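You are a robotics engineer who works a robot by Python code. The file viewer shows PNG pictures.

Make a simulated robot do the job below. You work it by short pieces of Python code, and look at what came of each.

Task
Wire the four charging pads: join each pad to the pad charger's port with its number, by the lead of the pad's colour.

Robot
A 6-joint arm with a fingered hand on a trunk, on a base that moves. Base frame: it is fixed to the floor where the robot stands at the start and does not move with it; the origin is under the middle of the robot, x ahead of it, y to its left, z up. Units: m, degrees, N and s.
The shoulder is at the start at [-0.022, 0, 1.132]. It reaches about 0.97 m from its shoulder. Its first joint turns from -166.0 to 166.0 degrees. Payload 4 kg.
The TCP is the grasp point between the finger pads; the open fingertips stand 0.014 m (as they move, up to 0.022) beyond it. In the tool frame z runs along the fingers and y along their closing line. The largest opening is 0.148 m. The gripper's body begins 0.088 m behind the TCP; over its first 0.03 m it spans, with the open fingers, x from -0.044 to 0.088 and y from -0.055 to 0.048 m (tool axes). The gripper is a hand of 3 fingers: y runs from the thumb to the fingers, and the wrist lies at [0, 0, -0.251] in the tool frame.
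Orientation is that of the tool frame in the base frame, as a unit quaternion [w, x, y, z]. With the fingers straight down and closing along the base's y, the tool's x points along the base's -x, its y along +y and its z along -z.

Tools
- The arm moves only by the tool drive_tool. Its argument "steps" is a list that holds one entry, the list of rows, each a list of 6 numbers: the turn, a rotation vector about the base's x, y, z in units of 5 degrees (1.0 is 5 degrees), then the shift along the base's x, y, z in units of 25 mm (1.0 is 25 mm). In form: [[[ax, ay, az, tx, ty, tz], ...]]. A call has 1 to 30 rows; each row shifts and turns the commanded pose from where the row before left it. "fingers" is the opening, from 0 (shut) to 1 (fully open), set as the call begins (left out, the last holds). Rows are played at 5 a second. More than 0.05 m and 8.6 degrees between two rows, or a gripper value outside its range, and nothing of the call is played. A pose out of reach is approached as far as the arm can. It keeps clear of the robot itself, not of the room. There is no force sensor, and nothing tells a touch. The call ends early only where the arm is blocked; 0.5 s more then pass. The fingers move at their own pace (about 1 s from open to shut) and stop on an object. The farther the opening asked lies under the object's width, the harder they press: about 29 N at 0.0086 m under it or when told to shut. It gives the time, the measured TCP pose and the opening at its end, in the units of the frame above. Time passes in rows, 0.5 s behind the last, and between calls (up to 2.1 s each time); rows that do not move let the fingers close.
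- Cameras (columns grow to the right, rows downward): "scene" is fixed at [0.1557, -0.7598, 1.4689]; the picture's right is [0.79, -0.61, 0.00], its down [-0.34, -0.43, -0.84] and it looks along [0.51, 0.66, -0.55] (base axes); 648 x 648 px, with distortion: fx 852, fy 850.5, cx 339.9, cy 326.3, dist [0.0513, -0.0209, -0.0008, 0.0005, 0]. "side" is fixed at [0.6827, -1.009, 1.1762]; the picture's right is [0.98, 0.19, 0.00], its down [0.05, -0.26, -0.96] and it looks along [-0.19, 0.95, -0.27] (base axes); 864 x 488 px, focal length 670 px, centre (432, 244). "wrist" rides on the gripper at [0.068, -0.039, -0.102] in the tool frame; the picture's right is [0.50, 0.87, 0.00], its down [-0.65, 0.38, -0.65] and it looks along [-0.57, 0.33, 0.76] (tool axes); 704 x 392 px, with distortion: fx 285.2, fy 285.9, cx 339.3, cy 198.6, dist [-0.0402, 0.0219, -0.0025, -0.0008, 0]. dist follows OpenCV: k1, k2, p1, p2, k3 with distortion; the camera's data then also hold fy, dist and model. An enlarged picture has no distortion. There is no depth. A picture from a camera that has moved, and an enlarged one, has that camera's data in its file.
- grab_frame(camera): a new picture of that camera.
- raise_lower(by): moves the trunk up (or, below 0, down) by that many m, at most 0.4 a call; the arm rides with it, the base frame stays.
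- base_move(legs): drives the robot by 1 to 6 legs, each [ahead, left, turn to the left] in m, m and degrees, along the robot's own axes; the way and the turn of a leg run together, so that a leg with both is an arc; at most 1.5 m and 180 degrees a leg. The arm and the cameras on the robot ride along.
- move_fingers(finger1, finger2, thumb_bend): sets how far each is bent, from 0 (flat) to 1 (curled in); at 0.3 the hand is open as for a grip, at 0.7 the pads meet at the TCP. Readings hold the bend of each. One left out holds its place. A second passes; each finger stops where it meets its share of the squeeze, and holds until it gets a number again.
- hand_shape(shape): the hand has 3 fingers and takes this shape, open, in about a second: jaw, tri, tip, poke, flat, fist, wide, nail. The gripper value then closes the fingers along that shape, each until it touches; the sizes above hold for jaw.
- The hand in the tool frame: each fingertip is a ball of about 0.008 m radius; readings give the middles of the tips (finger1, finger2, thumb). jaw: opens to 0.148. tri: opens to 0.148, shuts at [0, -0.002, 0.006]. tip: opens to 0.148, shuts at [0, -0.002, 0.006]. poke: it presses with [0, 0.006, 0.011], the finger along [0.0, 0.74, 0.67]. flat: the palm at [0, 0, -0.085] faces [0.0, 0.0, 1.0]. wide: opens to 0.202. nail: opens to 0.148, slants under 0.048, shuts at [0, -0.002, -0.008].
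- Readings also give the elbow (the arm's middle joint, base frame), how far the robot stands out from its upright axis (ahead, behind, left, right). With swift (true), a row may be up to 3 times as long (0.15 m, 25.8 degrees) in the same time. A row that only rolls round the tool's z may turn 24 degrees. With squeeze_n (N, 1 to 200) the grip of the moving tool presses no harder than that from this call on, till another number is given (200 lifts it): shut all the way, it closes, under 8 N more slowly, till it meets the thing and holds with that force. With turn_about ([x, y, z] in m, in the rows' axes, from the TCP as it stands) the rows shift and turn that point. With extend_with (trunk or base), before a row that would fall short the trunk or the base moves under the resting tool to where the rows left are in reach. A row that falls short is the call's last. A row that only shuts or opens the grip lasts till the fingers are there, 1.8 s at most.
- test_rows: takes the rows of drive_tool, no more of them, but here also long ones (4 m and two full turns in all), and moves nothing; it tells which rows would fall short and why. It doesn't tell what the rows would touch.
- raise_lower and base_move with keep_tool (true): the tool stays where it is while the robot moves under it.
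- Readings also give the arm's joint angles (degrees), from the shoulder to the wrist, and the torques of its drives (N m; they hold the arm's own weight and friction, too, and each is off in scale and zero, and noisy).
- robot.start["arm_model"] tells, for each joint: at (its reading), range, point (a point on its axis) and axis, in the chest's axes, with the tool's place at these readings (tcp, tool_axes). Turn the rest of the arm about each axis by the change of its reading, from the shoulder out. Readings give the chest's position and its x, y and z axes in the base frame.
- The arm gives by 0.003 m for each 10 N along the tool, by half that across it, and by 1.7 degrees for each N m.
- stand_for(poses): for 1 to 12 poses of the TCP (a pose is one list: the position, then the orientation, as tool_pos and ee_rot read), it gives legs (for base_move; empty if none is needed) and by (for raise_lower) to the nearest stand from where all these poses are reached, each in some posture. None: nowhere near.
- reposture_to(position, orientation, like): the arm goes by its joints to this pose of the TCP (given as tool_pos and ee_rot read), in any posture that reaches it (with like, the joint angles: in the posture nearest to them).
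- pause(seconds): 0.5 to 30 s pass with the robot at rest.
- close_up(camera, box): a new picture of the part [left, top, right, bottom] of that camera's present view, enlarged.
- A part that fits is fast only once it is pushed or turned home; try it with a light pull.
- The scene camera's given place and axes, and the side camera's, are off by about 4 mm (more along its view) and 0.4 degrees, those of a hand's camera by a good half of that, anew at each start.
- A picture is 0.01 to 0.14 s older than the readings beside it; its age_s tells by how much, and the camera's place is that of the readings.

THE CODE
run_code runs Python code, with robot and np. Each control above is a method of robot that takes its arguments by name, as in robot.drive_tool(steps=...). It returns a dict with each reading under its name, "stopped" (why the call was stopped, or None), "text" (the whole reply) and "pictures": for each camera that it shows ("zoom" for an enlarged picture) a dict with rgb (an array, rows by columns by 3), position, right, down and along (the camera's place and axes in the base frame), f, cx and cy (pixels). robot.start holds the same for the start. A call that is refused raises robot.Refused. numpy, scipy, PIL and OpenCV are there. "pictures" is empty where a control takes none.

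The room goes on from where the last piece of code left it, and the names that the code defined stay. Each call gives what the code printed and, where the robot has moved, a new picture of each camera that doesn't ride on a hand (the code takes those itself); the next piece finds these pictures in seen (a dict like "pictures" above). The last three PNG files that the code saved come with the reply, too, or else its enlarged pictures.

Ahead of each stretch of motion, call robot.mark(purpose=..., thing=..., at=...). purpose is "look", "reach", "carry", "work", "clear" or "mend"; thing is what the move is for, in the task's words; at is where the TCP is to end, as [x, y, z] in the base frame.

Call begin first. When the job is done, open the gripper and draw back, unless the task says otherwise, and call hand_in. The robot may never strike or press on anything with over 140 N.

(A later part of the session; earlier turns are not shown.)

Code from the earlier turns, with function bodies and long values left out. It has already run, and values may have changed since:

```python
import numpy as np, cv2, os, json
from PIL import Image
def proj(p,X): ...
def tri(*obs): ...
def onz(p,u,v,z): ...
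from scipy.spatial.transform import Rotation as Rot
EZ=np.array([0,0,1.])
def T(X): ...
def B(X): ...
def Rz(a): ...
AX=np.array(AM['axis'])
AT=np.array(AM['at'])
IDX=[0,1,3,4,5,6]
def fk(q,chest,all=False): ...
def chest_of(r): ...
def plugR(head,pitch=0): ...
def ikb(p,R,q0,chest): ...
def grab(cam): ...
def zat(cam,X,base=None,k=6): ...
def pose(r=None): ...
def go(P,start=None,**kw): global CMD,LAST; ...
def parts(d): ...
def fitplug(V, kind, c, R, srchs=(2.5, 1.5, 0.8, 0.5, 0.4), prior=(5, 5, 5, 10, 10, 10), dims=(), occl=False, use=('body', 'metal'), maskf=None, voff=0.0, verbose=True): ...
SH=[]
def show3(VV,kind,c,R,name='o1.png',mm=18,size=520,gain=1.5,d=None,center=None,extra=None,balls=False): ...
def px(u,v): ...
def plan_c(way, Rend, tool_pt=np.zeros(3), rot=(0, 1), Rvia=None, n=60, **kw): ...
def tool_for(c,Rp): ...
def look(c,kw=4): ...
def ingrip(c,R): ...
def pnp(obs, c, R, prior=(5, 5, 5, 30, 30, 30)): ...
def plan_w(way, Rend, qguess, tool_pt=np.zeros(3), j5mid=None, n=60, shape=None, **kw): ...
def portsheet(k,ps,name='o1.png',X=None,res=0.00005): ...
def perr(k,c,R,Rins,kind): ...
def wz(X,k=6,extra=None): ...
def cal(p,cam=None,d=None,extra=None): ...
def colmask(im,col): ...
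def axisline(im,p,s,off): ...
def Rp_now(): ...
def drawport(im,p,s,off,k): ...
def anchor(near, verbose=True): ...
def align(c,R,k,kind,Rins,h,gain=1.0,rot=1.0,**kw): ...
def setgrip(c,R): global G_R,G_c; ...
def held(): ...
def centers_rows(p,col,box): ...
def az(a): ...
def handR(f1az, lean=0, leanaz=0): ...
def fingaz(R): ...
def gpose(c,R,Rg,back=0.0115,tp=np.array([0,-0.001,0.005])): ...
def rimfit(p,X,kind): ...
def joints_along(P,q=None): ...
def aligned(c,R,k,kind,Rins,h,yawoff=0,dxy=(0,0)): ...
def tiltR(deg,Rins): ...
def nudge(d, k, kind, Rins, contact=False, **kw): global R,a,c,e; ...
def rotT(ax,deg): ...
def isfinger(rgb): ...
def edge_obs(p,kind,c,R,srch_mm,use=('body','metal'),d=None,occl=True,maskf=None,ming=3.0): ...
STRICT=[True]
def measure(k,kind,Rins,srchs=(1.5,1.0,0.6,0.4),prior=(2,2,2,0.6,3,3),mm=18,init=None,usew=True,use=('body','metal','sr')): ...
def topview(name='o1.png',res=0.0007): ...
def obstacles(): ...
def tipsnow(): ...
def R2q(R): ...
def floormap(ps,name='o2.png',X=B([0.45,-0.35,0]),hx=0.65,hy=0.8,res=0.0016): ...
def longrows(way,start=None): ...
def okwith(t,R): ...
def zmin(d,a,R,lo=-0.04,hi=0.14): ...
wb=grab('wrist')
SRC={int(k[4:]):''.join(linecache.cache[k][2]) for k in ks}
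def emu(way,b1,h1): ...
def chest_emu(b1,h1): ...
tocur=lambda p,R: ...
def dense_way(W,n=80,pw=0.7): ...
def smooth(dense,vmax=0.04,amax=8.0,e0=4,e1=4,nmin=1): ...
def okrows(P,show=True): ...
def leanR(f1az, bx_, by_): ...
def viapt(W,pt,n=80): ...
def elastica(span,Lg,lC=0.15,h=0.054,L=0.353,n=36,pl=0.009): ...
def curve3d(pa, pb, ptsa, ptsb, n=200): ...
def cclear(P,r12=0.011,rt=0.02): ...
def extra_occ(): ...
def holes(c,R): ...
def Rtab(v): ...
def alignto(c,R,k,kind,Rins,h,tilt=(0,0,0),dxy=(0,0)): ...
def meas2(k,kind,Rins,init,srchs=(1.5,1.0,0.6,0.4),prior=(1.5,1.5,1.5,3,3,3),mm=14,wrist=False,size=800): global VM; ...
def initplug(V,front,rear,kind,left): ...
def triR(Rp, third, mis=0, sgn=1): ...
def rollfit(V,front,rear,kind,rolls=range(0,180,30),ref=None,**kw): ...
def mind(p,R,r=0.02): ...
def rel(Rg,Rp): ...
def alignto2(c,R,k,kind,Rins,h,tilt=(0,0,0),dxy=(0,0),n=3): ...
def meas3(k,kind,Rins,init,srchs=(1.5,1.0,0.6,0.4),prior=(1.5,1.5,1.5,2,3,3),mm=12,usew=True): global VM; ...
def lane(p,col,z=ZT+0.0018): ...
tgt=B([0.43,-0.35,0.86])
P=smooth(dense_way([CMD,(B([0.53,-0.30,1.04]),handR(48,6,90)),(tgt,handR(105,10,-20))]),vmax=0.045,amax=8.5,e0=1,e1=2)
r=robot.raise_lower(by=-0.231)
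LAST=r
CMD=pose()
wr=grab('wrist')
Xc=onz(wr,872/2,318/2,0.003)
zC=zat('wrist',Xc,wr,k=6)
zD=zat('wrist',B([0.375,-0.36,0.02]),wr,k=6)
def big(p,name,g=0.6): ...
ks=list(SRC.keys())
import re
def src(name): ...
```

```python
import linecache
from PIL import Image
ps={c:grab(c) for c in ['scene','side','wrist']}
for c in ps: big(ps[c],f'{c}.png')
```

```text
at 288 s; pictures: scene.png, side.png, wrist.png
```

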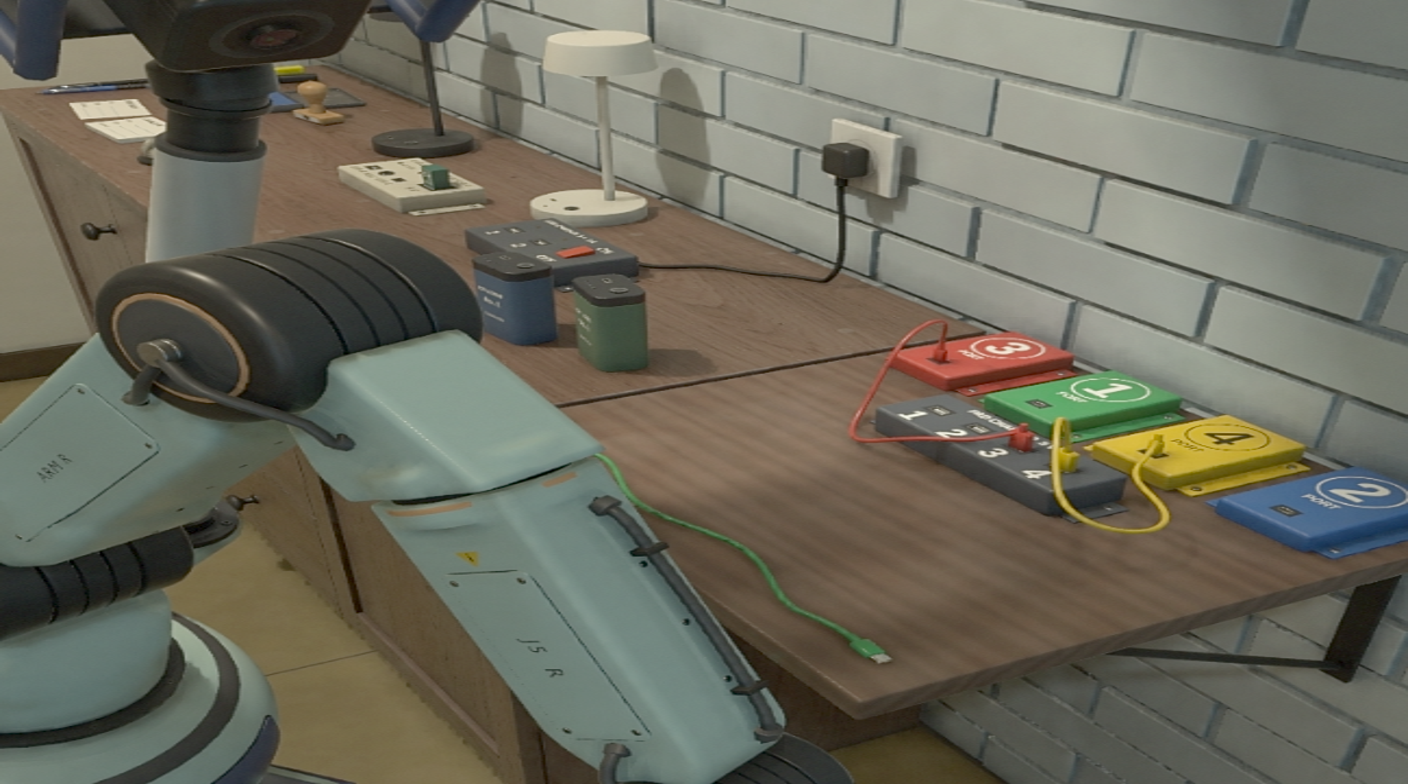

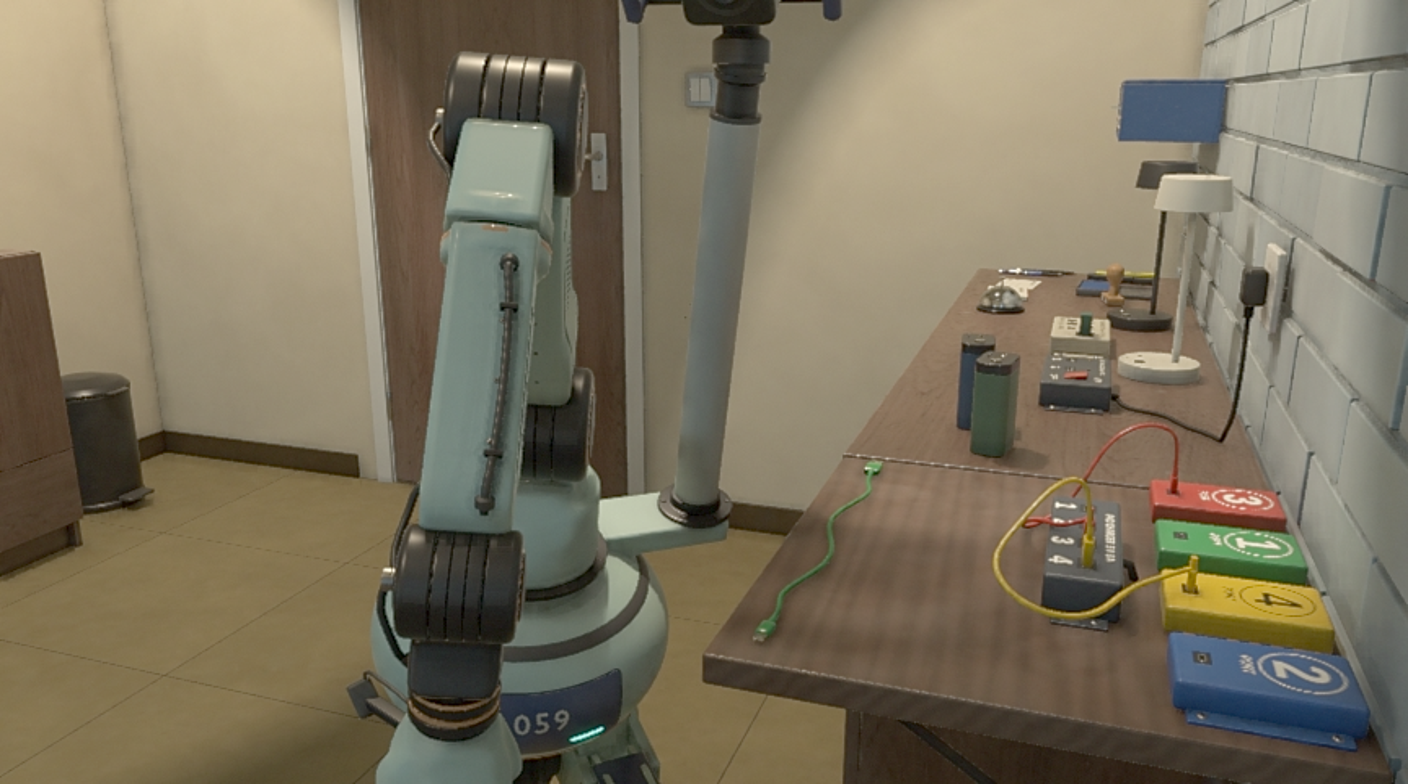

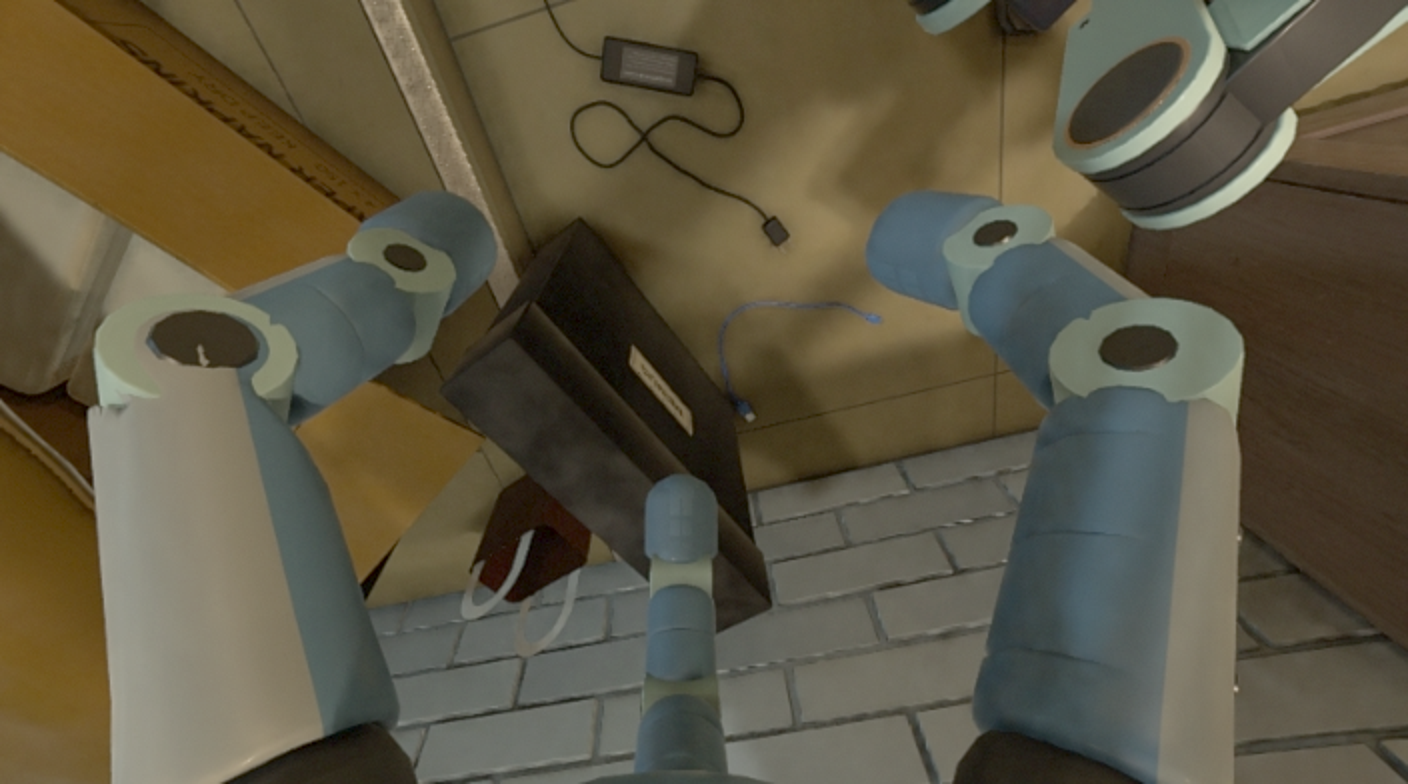

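```python
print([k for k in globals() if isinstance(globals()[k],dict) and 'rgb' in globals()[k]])
floormap([ps['wrist']],'a2.png',X=B([0.55,-0.2,0]),hx=0.5,hy=0.55,res=0.0012)
big(wb,'a1.png'); print(T(np.array(wb['position'])))
big(zD,'a3.png')
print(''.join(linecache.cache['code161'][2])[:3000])
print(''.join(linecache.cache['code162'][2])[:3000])
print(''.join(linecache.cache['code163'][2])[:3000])
```

```text
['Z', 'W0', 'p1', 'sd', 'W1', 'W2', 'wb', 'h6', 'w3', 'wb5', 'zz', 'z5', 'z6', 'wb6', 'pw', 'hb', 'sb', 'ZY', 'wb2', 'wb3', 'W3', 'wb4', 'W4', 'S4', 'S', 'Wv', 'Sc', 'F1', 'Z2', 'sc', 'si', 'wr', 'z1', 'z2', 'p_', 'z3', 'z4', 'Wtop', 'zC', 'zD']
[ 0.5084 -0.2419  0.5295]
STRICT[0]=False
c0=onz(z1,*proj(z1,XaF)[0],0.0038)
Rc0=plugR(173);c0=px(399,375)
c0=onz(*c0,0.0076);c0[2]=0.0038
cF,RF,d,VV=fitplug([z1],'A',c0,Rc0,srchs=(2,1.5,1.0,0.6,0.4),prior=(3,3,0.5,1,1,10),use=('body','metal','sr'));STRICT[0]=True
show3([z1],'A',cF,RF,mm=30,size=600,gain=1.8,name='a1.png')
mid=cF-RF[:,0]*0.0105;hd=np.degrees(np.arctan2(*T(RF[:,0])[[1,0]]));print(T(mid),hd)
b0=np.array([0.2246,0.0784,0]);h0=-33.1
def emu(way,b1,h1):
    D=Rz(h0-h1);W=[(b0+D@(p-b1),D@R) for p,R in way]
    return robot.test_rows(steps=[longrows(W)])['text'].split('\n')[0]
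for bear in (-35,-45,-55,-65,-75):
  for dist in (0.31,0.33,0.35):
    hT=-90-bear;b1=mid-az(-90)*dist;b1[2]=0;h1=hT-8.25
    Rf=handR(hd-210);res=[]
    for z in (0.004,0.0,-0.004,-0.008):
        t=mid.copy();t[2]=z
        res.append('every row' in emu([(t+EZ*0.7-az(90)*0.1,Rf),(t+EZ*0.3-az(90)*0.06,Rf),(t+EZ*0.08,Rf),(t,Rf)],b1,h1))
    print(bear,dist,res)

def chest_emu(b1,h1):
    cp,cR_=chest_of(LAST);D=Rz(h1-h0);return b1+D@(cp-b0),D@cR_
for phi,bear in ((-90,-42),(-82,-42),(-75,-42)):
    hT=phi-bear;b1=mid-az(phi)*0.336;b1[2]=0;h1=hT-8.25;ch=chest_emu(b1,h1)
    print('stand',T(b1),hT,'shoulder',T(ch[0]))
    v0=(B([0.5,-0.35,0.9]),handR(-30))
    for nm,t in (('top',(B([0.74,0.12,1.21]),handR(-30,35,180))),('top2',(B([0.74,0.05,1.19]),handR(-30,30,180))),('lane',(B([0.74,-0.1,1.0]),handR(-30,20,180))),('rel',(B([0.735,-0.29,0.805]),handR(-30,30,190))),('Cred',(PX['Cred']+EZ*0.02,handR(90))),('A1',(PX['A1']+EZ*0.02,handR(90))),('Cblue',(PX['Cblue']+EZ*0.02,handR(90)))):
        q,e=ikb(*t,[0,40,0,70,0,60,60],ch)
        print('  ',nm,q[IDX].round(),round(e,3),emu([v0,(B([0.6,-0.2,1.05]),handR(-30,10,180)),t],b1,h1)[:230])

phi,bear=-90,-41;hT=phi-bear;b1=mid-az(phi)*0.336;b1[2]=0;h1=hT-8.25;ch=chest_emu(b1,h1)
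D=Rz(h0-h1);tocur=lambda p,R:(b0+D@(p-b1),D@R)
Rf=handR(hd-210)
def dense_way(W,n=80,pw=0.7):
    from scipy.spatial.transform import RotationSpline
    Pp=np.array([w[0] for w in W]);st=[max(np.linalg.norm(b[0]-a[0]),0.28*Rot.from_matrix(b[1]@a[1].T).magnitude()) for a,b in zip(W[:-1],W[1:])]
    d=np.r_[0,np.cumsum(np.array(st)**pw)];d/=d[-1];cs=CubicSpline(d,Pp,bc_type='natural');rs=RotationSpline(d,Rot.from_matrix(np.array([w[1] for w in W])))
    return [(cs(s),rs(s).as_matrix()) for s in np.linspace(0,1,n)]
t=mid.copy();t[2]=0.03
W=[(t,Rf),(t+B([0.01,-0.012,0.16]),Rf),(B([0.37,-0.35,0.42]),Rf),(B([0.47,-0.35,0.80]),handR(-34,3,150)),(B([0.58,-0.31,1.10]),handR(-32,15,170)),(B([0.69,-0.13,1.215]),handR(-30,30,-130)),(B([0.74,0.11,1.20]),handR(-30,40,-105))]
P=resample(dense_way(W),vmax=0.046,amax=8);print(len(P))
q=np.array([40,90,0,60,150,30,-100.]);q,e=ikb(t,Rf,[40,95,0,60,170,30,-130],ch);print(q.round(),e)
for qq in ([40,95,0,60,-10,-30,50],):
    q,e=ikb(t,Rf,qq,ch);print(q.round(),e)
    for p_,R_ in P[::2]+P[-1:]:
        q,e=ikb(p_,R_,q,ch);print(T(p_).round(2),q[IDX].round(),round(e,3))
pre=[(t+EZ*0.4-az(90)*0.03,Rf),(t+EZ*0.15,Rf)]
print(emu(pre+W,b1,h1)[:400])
at 288 s; pictures: a2.png, a1.png, a3.png
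```

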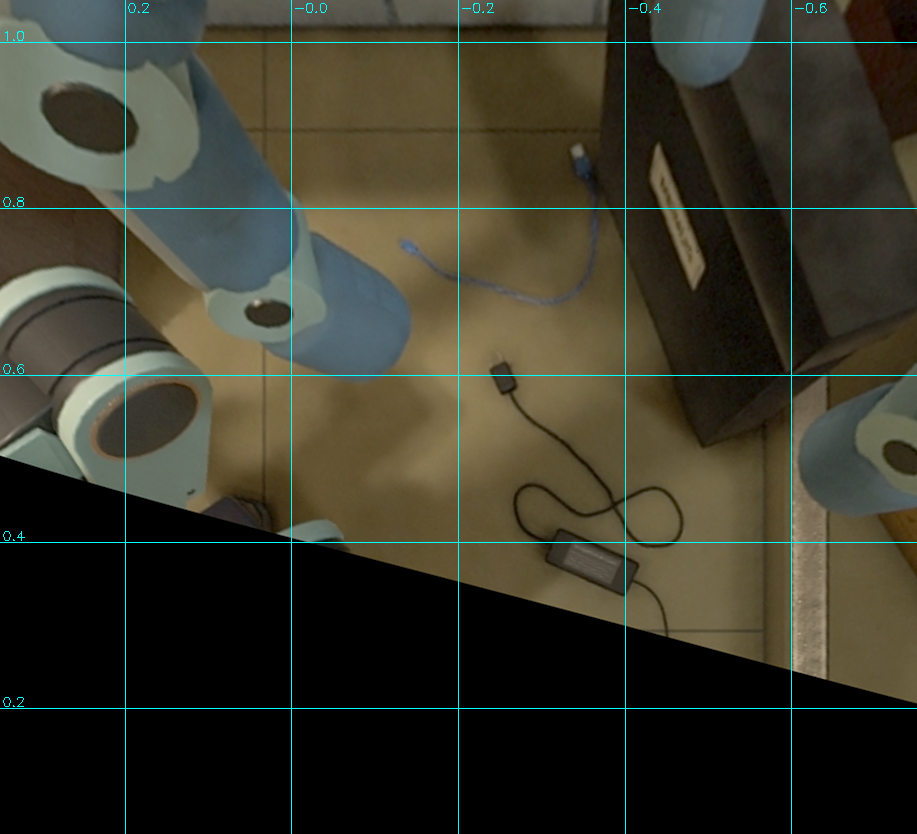

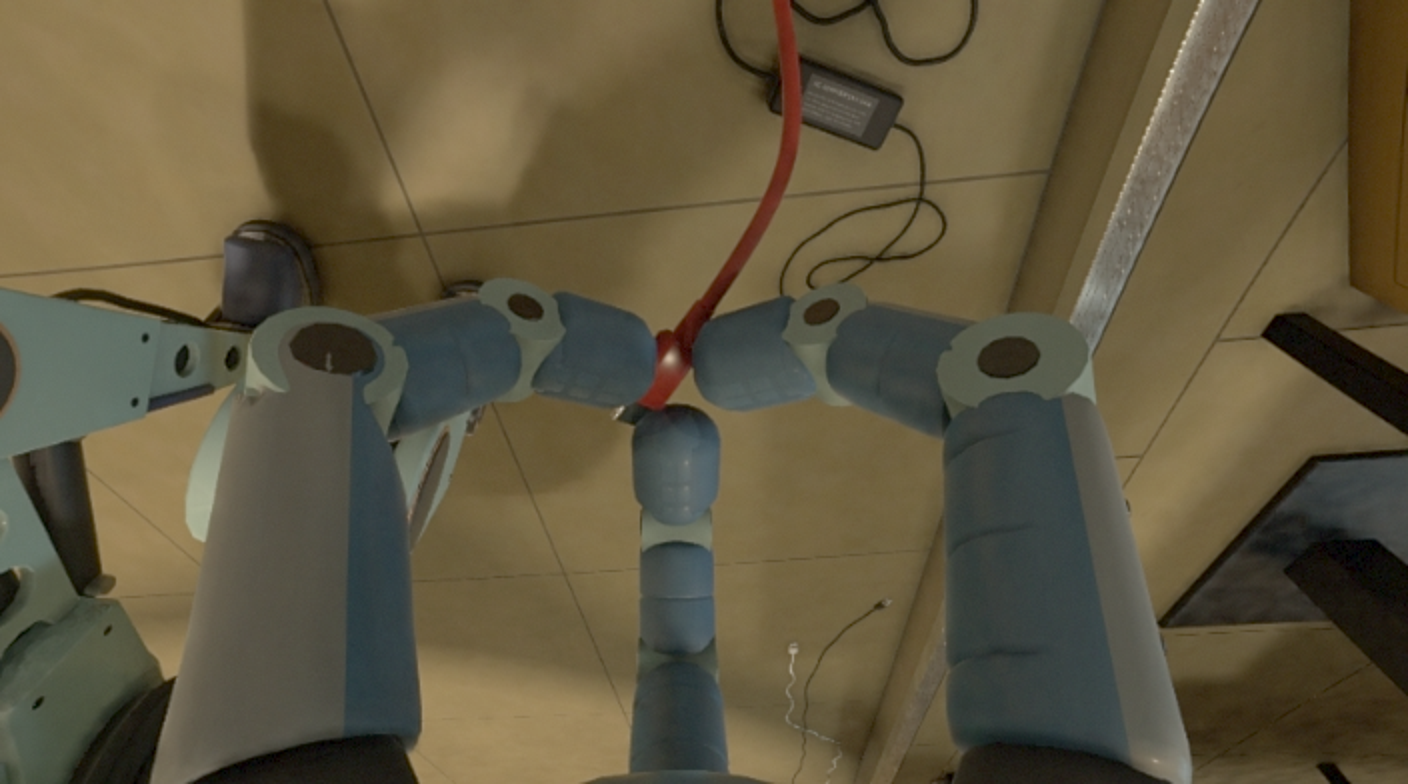

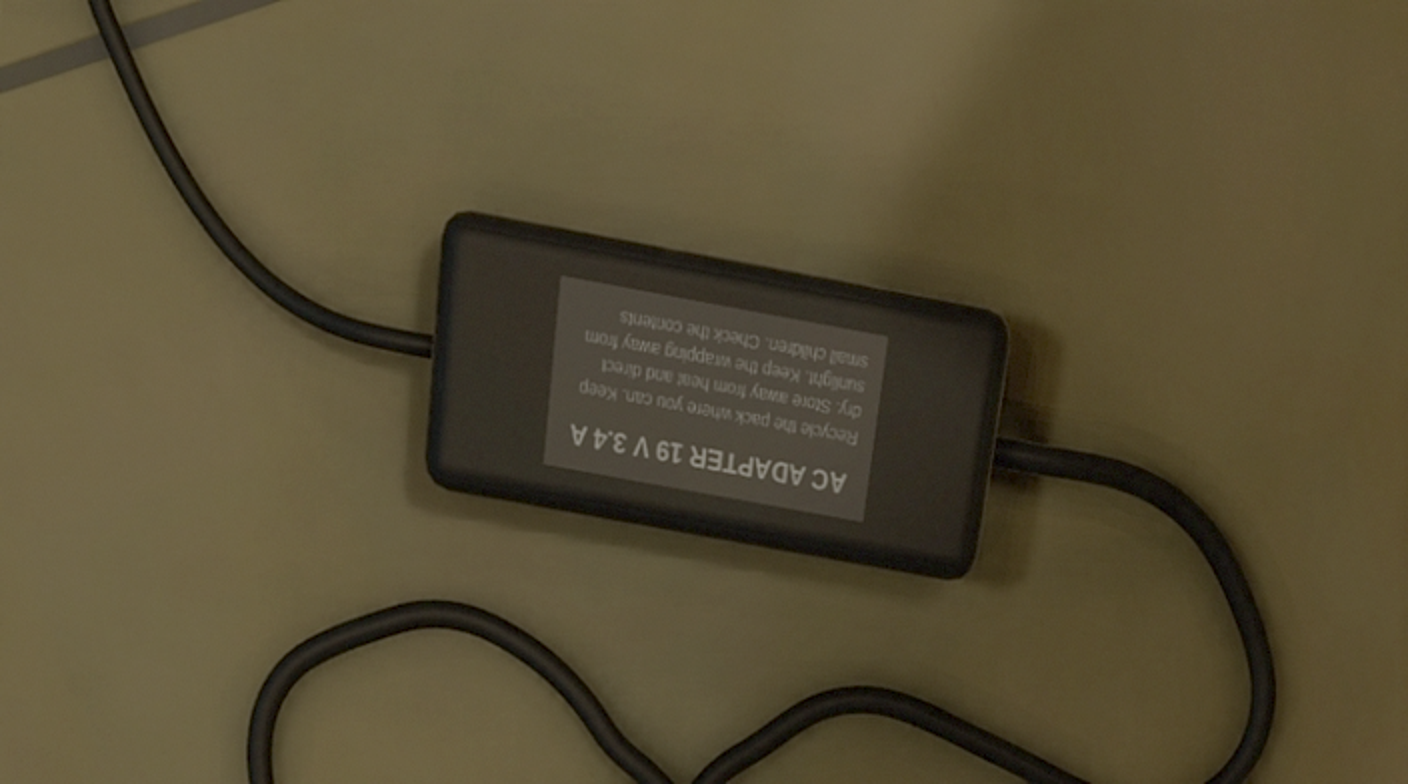

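```python
print(robot.start['arm_model'])
print(IDX)
STRICT[0]=False
c0=B([0.7525,-0.142,0.0031])+az(45)*0.002
cK,RK,d,VV=fitplug([zC],'C',c0,plugR(45),srchs=(4,3,2,1.5,1.0,0.6,0.4),prior=(4,4,0.3,1,1,15),use=('body','metal','sr'));STRICT[0]=True
show3([zC],'C',cK,RK,mm=30,size=700,gain=2.4,name='a1.png')
```

```text
{'at': [60.16, 11.31, 0.0, 112.59, 7.89, 52.76, -154.78], 'range': [[-164.0, 164.0], [-84.0, 118.0], [0.0, 0.0], [2.0, 147.0], [-164.0, 164.0], [-115.0, 115.0], [-172.0, 172.0]], 'point': [[0.03, 0.0, -0.1675], [0.03, 0.0, 0.0], [0.041, -0.0191, 0.1101], [0.0851, -0.096, 0.3597], [0.1413, -0.1941, 0.3295], [0.2384, -0.3633, 0.1985], [0.2472, -0.3633, 0.129]], 'axis': [[0.0, 0.0, -1.0], [0.8674, 0.4975, 0.0], [0.0, 0.0, 0.0], [0.8674, 0.4975, 0.0], [0.4129, -0.72, -0.5578], [0.8973, 0.4264, 0.1139], [0.1259, 0.0001, -0.992]], 'slides': [False, False, False, False, False, False, False], 'tcp': [0.2699, -0.3632, -0.0502], 'tool_axes': [[-0.992, -0.0003, -0.1259], [-0.0003, 1.0, 0.0001], [0.1259, 0.0001, -0.992]]}
[0, 1, 3, 4, 5, 6]
fit [ 0.755  -0.1384  0.003 ] fwd [ 0.59   0.806 -0.04 ] left [-0.807  0.591  0.001] n [155] sd [0.17 0.06 0.3  0.69 0.24 0.1 ] {} voff []
at 288 s; pictures: a1.png
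```

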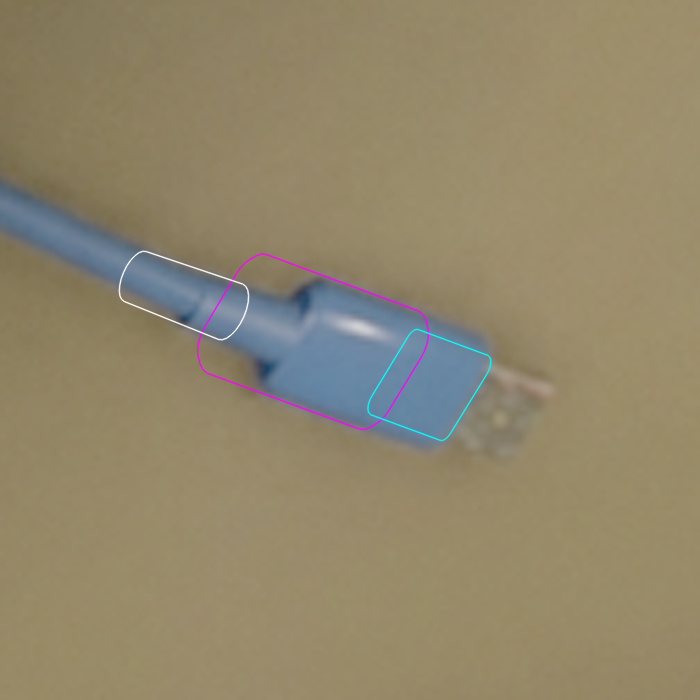

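```python
STRICT[0]=False
cK,RK,d,VV=fitplug([zC],'C',cK+RK[:,0]*0.0063,RK,srchs=(1.5,1.0,0.6,0.4),prior=(4,4,0.2,0.5,0.5,15),use=('body','metal','sr'));STRICT[0]=True
show3([zC],'C',cK,RK,mm=30,size=600,gain=2.4,name='a1.png')
hdK=np.degrees(np.arctan2(*T(RK[:,0])[[1,0]]));midK=cK-RK[:,0]*0.008;print(hdK,T(midK))
b0=np.array([0.3141,-0.0198,0]);h0=-57.5
def boxd(Q,lo,hi):
    d=np.maximum(np.array(lo)-Q,Q-np.array(hi));return np.linalg.norm(np.maximum(d,0),axis=1)+np.minimum(d.max(1),0)
SHELF=([0.592,-0.268,0.778],[1.02,0.19,0.80])
def armd(q,ch):
    p,Rt,pts=fk(q,ch,True);out=[]
    for a,b in ((pts[1],pts[2]),(pts[2],pts[4])):
        Q=T(np.linspace(a,b,30));out.append(boxd(Q,*SHELF).min())
    return np.round(out,3),T(pts[1]).round(3),T(pts[2]).round(3),T(pts[4]).round(3)
for bT,hT,z in (((0.314,0.026),-49.25,0.075),((0.32,-0.115),29,0.075),((0.32,-0.115),29,0.03),((0.41,-0.122),29,0.03),((0.41,-0.122),29,0.0),((0.40,-0.122),29,0.03)):
    b1=B([bT[0],bT[1],0]);ch=chest_emu(b1,hT-8.25)
    t=b1+az(hT-32)*0.348+EZ*z;Rf=handR(hT-14+9)
    q,e=ikb(t,Rf,[30,100,0,40,0,-40,-90],ch);print(bT,hT,z,T(t).round(3),q[IDX].round(1),round(e,4),*armd(q,ch))
```

```text
fit [ 0.7588 -0.1334  0.0027] fwd [ 0.586  0.81  -0.028] left [-0.81   0.587  0.011] n [178] sd [0.12 0.06 0.2  0.43 0.21 0.09] {} voff []
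54.08071984215724 [ 0.7541 -0.1399  0.0029]
(0.314, 0.026) -49.25 0.075 [ 0.367 -0.318  0.075] [ 23.4 100.4  68.6 108.7   5.9 -66.5] 0.0 [0.228 0.229] [0.305 0.036 0.853] [ 0.391 -0.282  0.671] [ 0.367 -0.318  0.326]
(0.32, -0.115) 29 0.075 [ 0.668 -0.133  0.075] [ 23.4 100.4  68.6 108.7   5.9 -66.5] 0.0 [0.072 0.107] [ 0.309 -0.121  0.853] [ 0.637 -0.103  0.671] [ 0.667 -0.133  0.326]
(0.32, -0.115) 29 0.03 [ 0.668 -0.133  0.03 ] [ 22.9 109.3  54.3  57.7   6.4 -14.7] 0.0 [0.115 0.156] [ 0.309 -0.121  0.853] [ 0.605 -0.108  0.622] [ 0.667 -0.133  0.281]
(0.41, -0.122) 29 0.03 [ 0.758 -0.14   0.03 ] [ 22.9 109.3  54.3  57.7   6.4 -14.7] 0.0 [0.06  0.156] [ 0.399 -0.128  0.853] [ 0.695 -0.115  0.622] [ 0.757 -0.14   0.281]
(0.41, -0.122) 29 0.0 [ 0.758 -0.14   0.   ] [ 22.6 117.   41.   30.7  10.5  12.9] 0.0 [0.086 0.193] [ 0.399 -0.128  0.853] [ 0.662 -0.121  0.585] [ 0.757 -0.14   0.251]
(0.4, -0.122) 29 0.03 [ 0.748 -0.14   0.03 ] [ 22.9 109.3  54.3  57.7   6.4 -14.7] 0.0 [0.066 0.156] [ 0.389 -0.128  0.853] [ 0.685 -0.115  0.622] [ 0.747 -0.14   0.281]
at 288 s; pictures: a1.png
```

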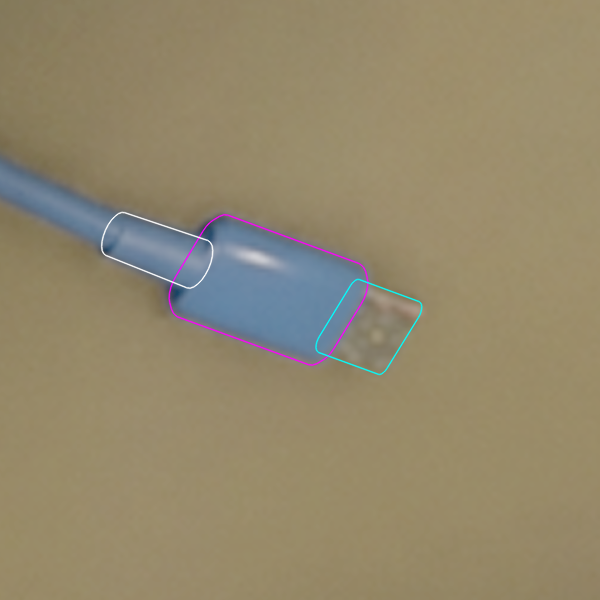

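```python
# adapter: label corners in two wrist views
Xd=B([0.375,-0.36,0.03])
for nm in ('z1','z2','wb','F1'):
    p_=globals()[nm];print(nm,T(np.array(p_['position'])).round(3),proj(p_,Xd).round())
Image.fromarray((255*(wb['rgb'][10:90,370:470]/255.)**0.5).astype(np.uint8)).resize((1200,960),Image.BICUBIC).save('a1.png')
hT=-49.25
Rlow=handR(24-78.25,10,hT-32);plow=b0+az(hT-32)*0.348+EZ*0.06
W=[CMD,(B([0.405,-0.355,0.46]),handR(62,10,-50)),(B([0.38,-0.345,0.26]),handR(0,11,-75)),(plow,Rlow)]
P=smooth(dense_way(W,100),vmax=0.04,amax=8.4,e0=2,e1=3);okrows(P);print(joints_along(P).round()[::2])
Rpick=handR(24-78.25)
for d in (0.335,0.342,0.348,0.355):
  for bear in (-29,-32,-35):
    res=[]
    for z in (0.002,-0.002,-0.006):
        t=b0+az(hT+bear)*d+EZ*z
        tx=robot.test_rows(steps=[longrows(W[1:]+[(t+EZ*0.028,Rpick),(t,Rpick)])])['text'];res.append('every row' in tx)
    print(d,bear,res)
```

```text
z1 [ 0.375 -0.554  0.919] [[262.  65.]]
z2 [ 0.413 -0.351  0.3  ] [[742. -28.]]
wb [ 0.508 -0.242  0.529] [[419.  54.]]
F1 [ 0.371 -0.336  0.743] [[324.  33.]]
22 joints min [  20.   19.   53.   -4.   15. -107.    0.] max [ 25. 106. 118.  27.  36.  20.   0.] step 10.0 every row is in reach
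[[  20.   19.  118.   -4.   36. -107.    0.]
 [  21.   27.  117.   -2.   30.  -97.    0.]
 [  22.   37.  114.    2.   25.  -85.    0.]
 [  23.   45.  111.    6.   21.  -74.    0.]
 [  24.   53.  106.   11.   18.  -64.    0.]
 [  25.   61.  101.   17.   17.  -53.    0.]
 [  25.   69.   95.   21.   16.  -42.    0.]
 [  25.   77.   87.   25.   15.  -30.    0.]
 [  25.   86.   78.   27.   15.  -15.    0.]
 [  24.   97.   65.   25.   17.    4.    0.]
 [  24.  104.   55.   22.   19.   17.    0.]]
0.335 -29 [True, True, True]
0.335 -32 [True, True, True]
0.335 -35 [True, True, True]
0.342 -29 [True, True, True]
0.342 -32 [True, True, True]
0.342 -35 [True, True, True]
0.348 -29 [True, True, True]
0.348 -32 [True, True, True]
0.348 -35 [True, True, True]
0.355 -29 [True, True, True]
0.355 -32 [True, True, True]
0.355 -35 [True, True, False]
at 288 s; pictures: scene, side, a1.png
```

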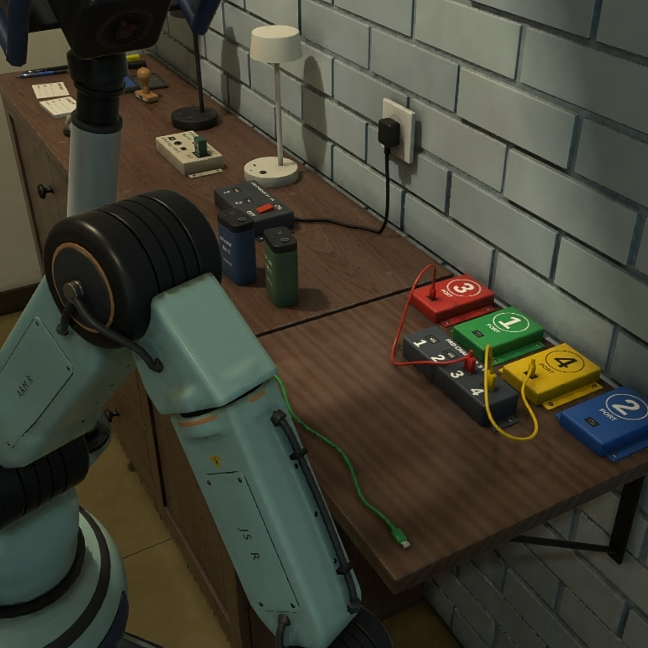

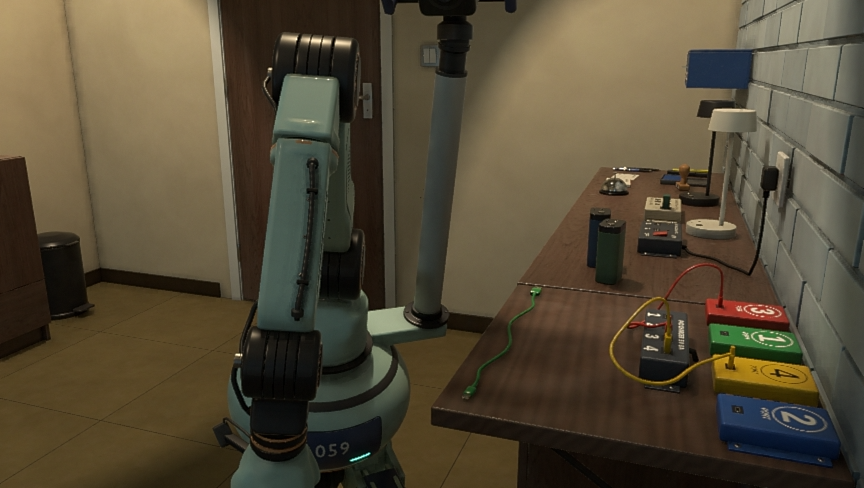

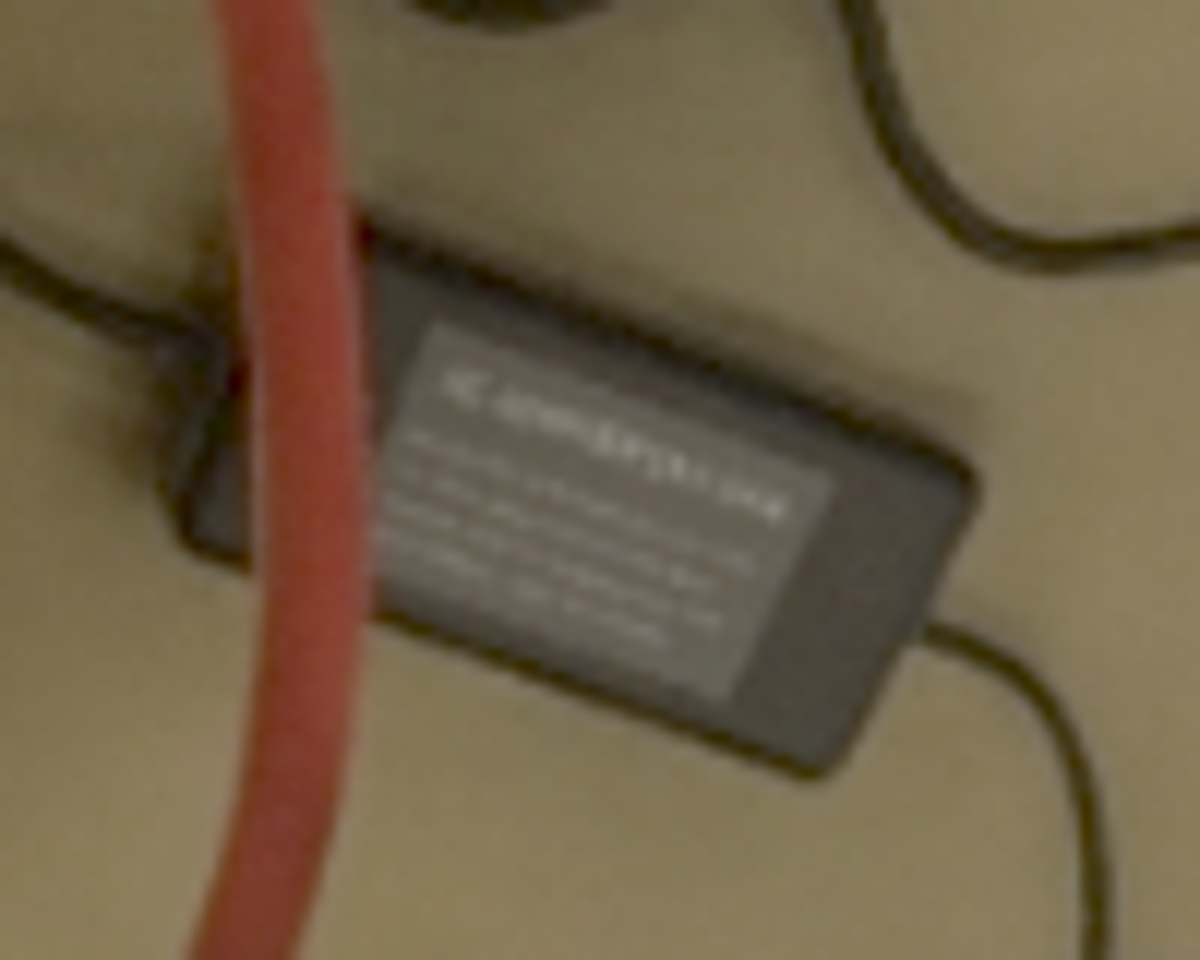

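```python
for a,b in (((432,320),(863,521)),((835,480),(544,464)),((728,700),(561,276))):
    X,e=tri((wb,370+a[0]/12-0.5,10+a[1]/12-0.5),(zD,b[0]/2-0.5,b[1]/2-0.5));print(T(X).round(4),np.round(e,4))
Rlow=handR(24-78.25,10,hT-32);plow=b0+az(hT-32)*0.348+EZ*0.062
W=[CMD,(B([0.405,-0.355,0.46]),handR(62,10,-50)),(B([0.38,-0.345,0.26]),handR(0,11,-75)),(plow,Rlow)]
P=smooth(dense_way(W,100),vmax=0.04,amax=8.4,e0=2,e1=3);okrows(P)
robot.mark(purpose='mend',thing='blue lead: small plug on the floor under the shelf',at=list(map(float,midK)))
go(P,fingers=0.19)
wr=grab('wrist');G1=wr;big(wr,'a1.png');print(LAST['text'])
```

```text
[ 0.4029 -0.3374  0.0283] [0.0005 0.0005]
[ 0.3786 -0.3923  0.0289] [0.0005 0.0005]
[ 0.3512 -0.3804  0.0288] [0.0009 0.0009]
22 joints min [  20.   19.   54.   -4.   15. -107.    0.] max [ 25. 105. 118.  27.  36.  20.   0.] step 10.0 every row is in reach
t 292.7 T [ 0.3664 -0.3169  0.0614] err mm [-0.3  1.6 -0.6] deg [ 0.09  0.21 -0.02] w 0.0282 [0.68, 0.67, 0.56] [[0.0194, 0.0104, -0.0074], [-0.0191, 0.0109, -0.008], [0.0, -0.0223, -0.0079]] [24.1, 105.2, 0.0, 53.8, 21.6, 19.5, 20.2]
t: 292.7
tool_pos: [0.3171, -0.3662, 0.0614]
ee_rot: [-0.084, 0.956, -0.279, -0.027]
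width: 0.0282
shape: nail
bend: [0.68, 0.67, 0.56]
fingertips: [[0.0194, 0.0104, -0.0074], [-0.0191, 0.0109, -0.008], [0.0, -0.0223, -0.0079]]
joint angles: [24.1, 105.2, 0.0, 53.8, 21.6, 19.5, 20.2]
joint torques: [1.5, -18.03, -0.95, -1.33, 0.26, 0.04, -0.1]
elbow: [0.335, -0.3188, 0.6423]
joints allow a turn about the tool's z of: [150.0, -190.0]
trunk travel left (down, up): [-0.001, 0.316]
robot x, y, heading: [0.3141, -0.0198, -57.5]
stands out: [0.393, 0.307, 0.363, 0.266]
chest position: [0.2914, 0.0158, 0.8603]
chest axes: [[0.5228, -0.8172, -0.2427], [0.8424, 0.5389, 0.0], [0.1308, -0.2044, 0.9701]]
at 293 s; pictures: scene, side, a1.png
```

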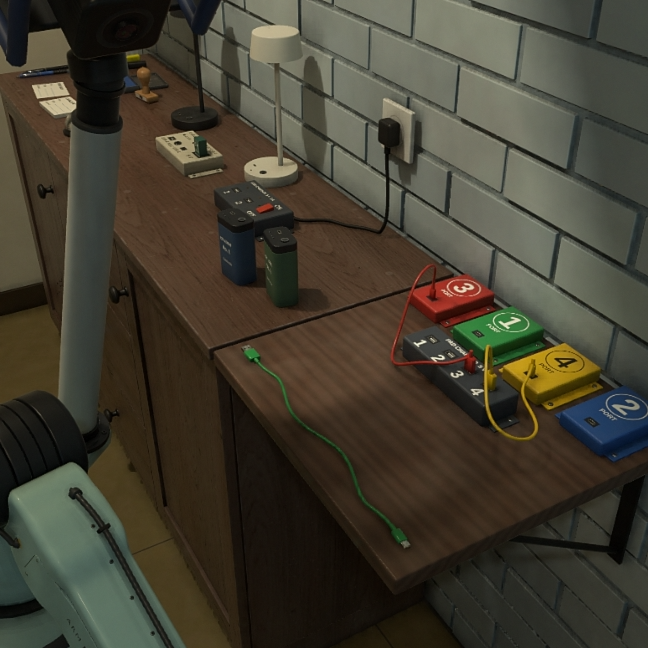

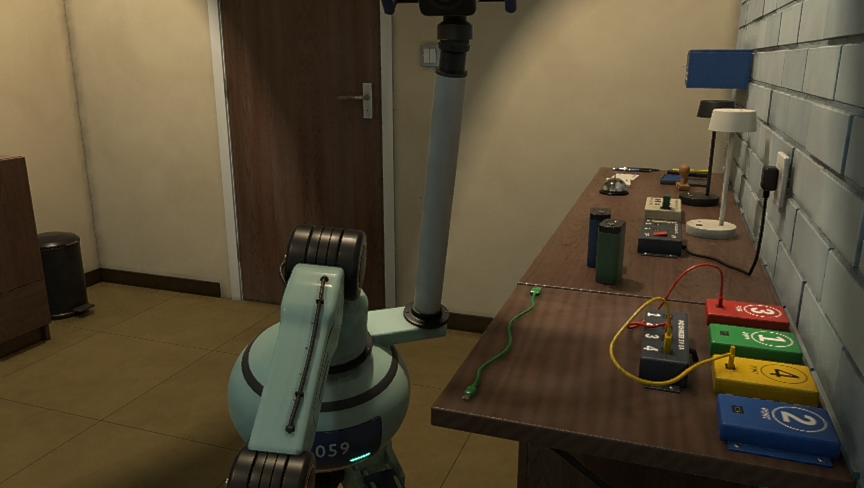

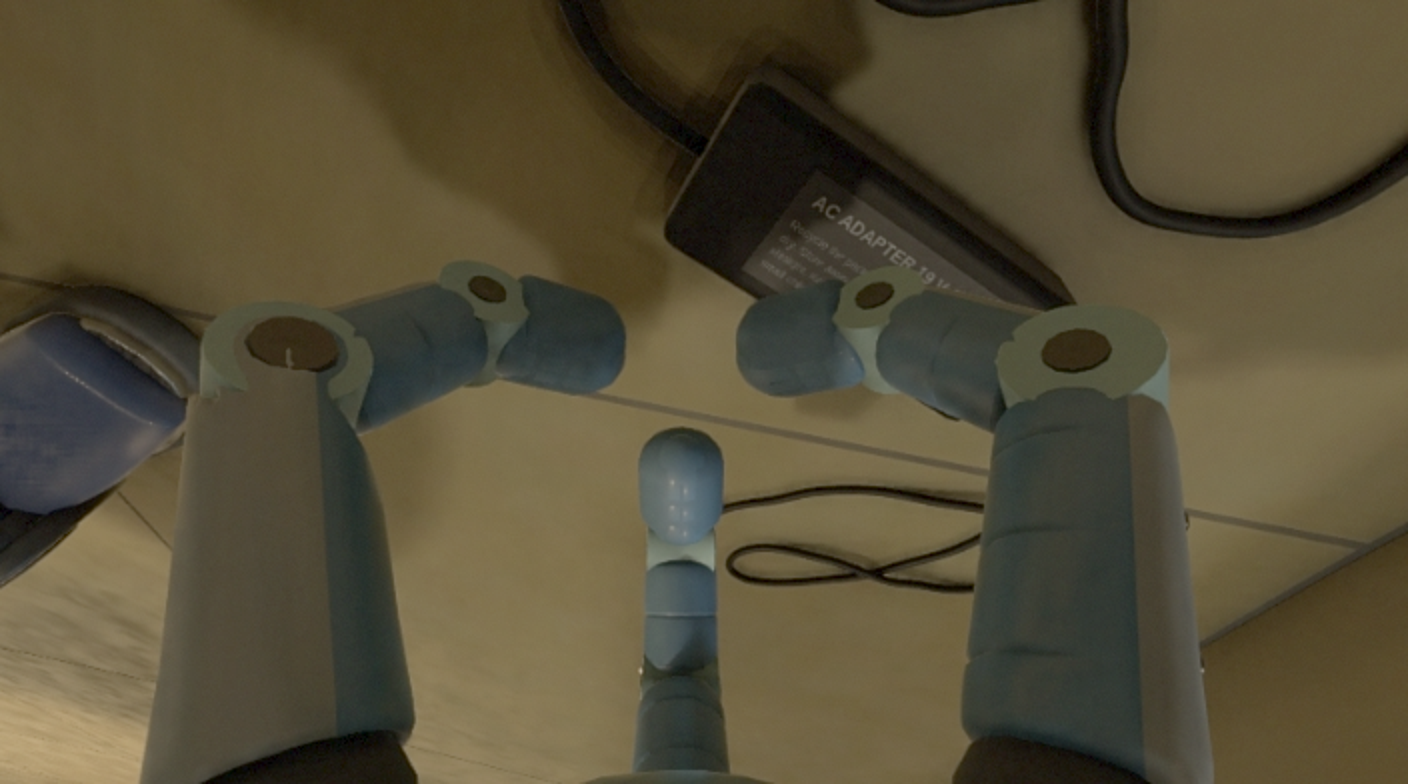

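```python
sc=cal(seen['scene'],'scene');si=cal(seen['side'],'side')
a=cal(robot.close_up(camera='scene',box=[0,380,268,648])['pictures']['zoom'],'scene')
b=cal(robot.close_up(camera='side',box=[100,210,592,488])['pictures']['zoom'],'side')
Image.fromarray((255*(a['rgb']/255.)**0.7).astype(np.uint8)).save('a1.png');Image.fromarray((255*(b['rgb']/255.)**0.7).astype(np.uint8)).save('a2.png');print(a['rgb'].shape,b['rgb'].shape)
```

```text
(648, 648, 3) (488, 864, 3)
at 293 s; pictures: a1.png, a2.png
```

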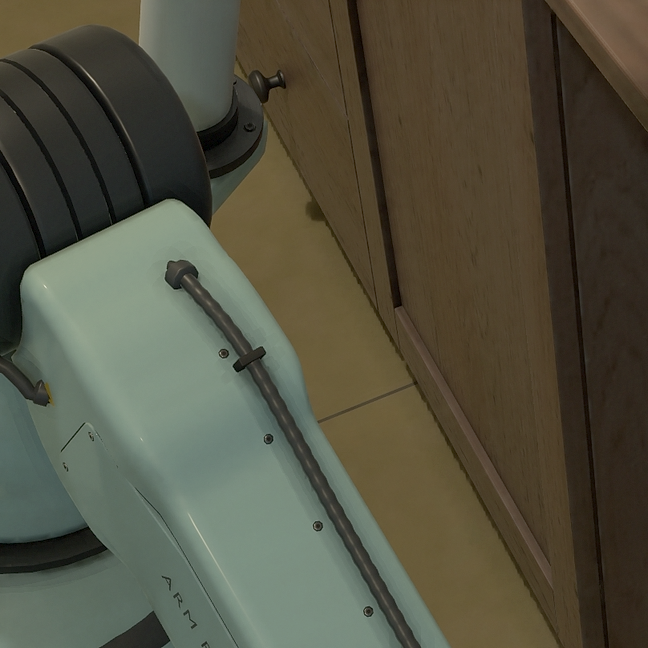

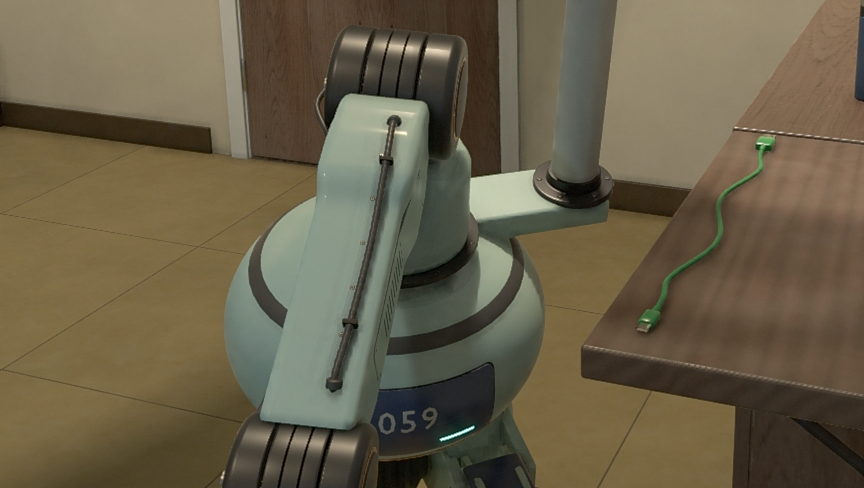

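```python
q=np.array(LAST['joint angles']);ch=chest_of(LAST);_,_,pts=fk(q,ch,True)
def uaframe(q,ch):
    _,_,pts=fk(q,ch,True);u=pts[2]-pts[1];u/=np.linalg.norm(u)
    Rj=Rot.from_rotvec(AX[0]*np.radians(q[0]-AT[0])).as_matrix();axs=ch[1]@Rj@(AX[1]/np.linalg.norm(AX[1]));n=np.cross(u,axs)
    return pts[1],np.stack([u,axs,n],1)
o,F=uaframe(q,ch);print(T(F[:,2]))
UA=[]
for nm,pa,pb in (('cable top end',(180,272),(394,121)),('clip',(250,358),(386,158)),('corner L',(28,266),(346,96)),('corner R',(180,200),(424,103)),('screw',(268,439),(374,200)),('screw',(318,526),(365,243)),('screw',(368,611),(353,288))):
    X,e=tri((a,*pa),(b,*pb));UA.append((X-o)@F);print(nm,UA[-1].round(3),np.round(e,4))
```

```text
[ 0.2451 -0.5071  0.8264]
cable top end [0.077 0.013 0.057] [0.0003 0.0003]
clip [0.124 0.015 0.067] [0.0005 0.0005]
corner L [ 0.044 -0.036  0.044] [0.0021 0.0021]
corner R [0.046 0.033 0.047] [0.0004 0.0004]
screw [0.155 0.01  0.05 ] [0. 0.]
screw [0.196 0.011 0.047] [0.0006 0.0006]
screw [0.236 0.01  0.046] [0.0001 0.0001]
at 293 s; pictures: none, as the robot has not moved
```

```python
def basepose(r=None):
    r=r or LAST;v=r['robot x, y, heading'];return np.array([v[0],v[1],0.]),v[2]
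def arcleg(b1,h1):
    b0,h0=basepose();th=np.radians(h1-h0);s=np.sin(th/2)/(th/2) if abs(th)>1e-6 else 1
    leg=Rz((h1-h0)/2).T@Rz(h0).T@(b1-b0)/s;return [float(leg[0]),float(leg[1]),float(h1-h0)]
b0,h0=basepose()
for bT,z,ln in (((0.325,-0.115),0.062,10),((0.4045,-0.1217),0.03,10),((0.4045,-0.1217),0.024,10),((0.4045,-0.1217),0.016,0),((0.4045,-0.1217),0.0,0),((0.4045,-0.1217),0.018,5)):
    b1=B([bT[0],bT[1],0]);ch=chest_emu(b1,29-8.25)
    t=b1+az(-3)*0.35+EZ*z;Rf=handR(24,ln,-3)
    q_,e=ikb(t,Rf,[30,100,0,40,20,20,20],ch);print(bT,z,ln,q_[IDX].round(1),round(e,4),*armd(q_,ch))
leg=arcleg(B([0.325,-0.115,0]),29-8.25);print(leg)
r=robot.base_move(legs=[leg]);LAST=r;print(r['text']);CMD=pose();b0,h0=basepose();print(T(b0),h0+8.25,T(CMD[0]))
wr=grab('wrist');G2=wr;big(wr,'a1.png');print(proj(wr,midK)*2)
```

```text
(0.325, -0.115) 0.062 10 [ 24.1 105.4  53.2  21.4  19.8  20.3] 0.0 [0.093 0.135] [ 0.314 -0.121  0.853] [ 0.626 -0.111  0.643] [ 0.718 -0.136  0.309]
(0.4045, -0.1217) 0.03 10 [ 23.7 113.6  39.2  16.8  25.2  25.6] 0.0 [0.078 0.177] [ 0.393 -0.128  0.853] [ 0.672 -0.123  0.601] [ 0.797 -0.142  0.277]
(0.4045, -0.1217) 0.024 10 [ 23.7 115.6  35.6  15.9  26.7  26.7] 0.0 [0.084 0.187] [ 0.393 -0.128  0.853] [ 0.664 -0.125  0.591] [ 0.797 -0.142  0.271]
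(0.4045, -0.1217) 0.016 0 [ 22.8 112.7  48.1  41.4   8.2   1.9] 0.0 [0.075 0.173] [ 0.393 -0.128  0.853] [ 0.676 -0.117  0.605] [ 0.754 -0.14   0.267]
(0.4045, -0.1217) 0.0 0 [ 22.6 117.1  40.3  29.5  10.9  14.1] 0.0 [0.09  0.194] [ 0.393 -0.128  0.853] [ 0.656 -0.121  0.584] [ 0.754 -0.14   0.251]
(0.4045, -0.1217) 0.018 5 [ 23.2 114.1  42.1  22.   17.   20.8] 0.0 [0.079 0.18 ] [ 0.393 -0.128  0.853] [ 0.67  -0.121  0.598] [ 0.776 -0.141  0.268]
[0.038772114657470734, -0.147498856975265, 78.25]
t: 296.5
tool_pos: [0.6457, -0.2268, 0.0623]
ee_rot: [-0.049, 0.918, 0.388, -0.073]
width: 0.0282
shape: nail
bend: [0.68, 0.67, 0.56]
fingertips: [[0.0194, 0.0104, -0.0074], [-0.0191, 0.0109, -0.008], [0.0, -0.0223, -0.0079]]
joint angles: [24.1, 105.2, 0.0, 53.9, 21.7, 19.4, 19.9]
joint torques: [1.91, -17.29, -0.35, -1.36, 0.28, 0.07, -0.1]
elbow: [0.6052, -0.1983, 0.6435]
trunk travel left (down, up): [-0.003, 0.314]
robot x, y, heading: [0.3079, -0.1553, 20.8]
stands out: [0.392, 0.307, 0.363, 0.266]
chest position: [0.2673, -0.1737, 0.8595]
chest axes: [[0.9064, 0.3459, -0.2427], [-0.3566, 0.9343, -0.0001], [0.2267, 0.0866, 0.9701]]
[ 0.327  -0.1095  0.    ] 29.05 [ 0.6716 -0.1318  0.0623]
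[[1005.2406  273.2027]]
at 296 s; pictures: scene, side, a1.png
```

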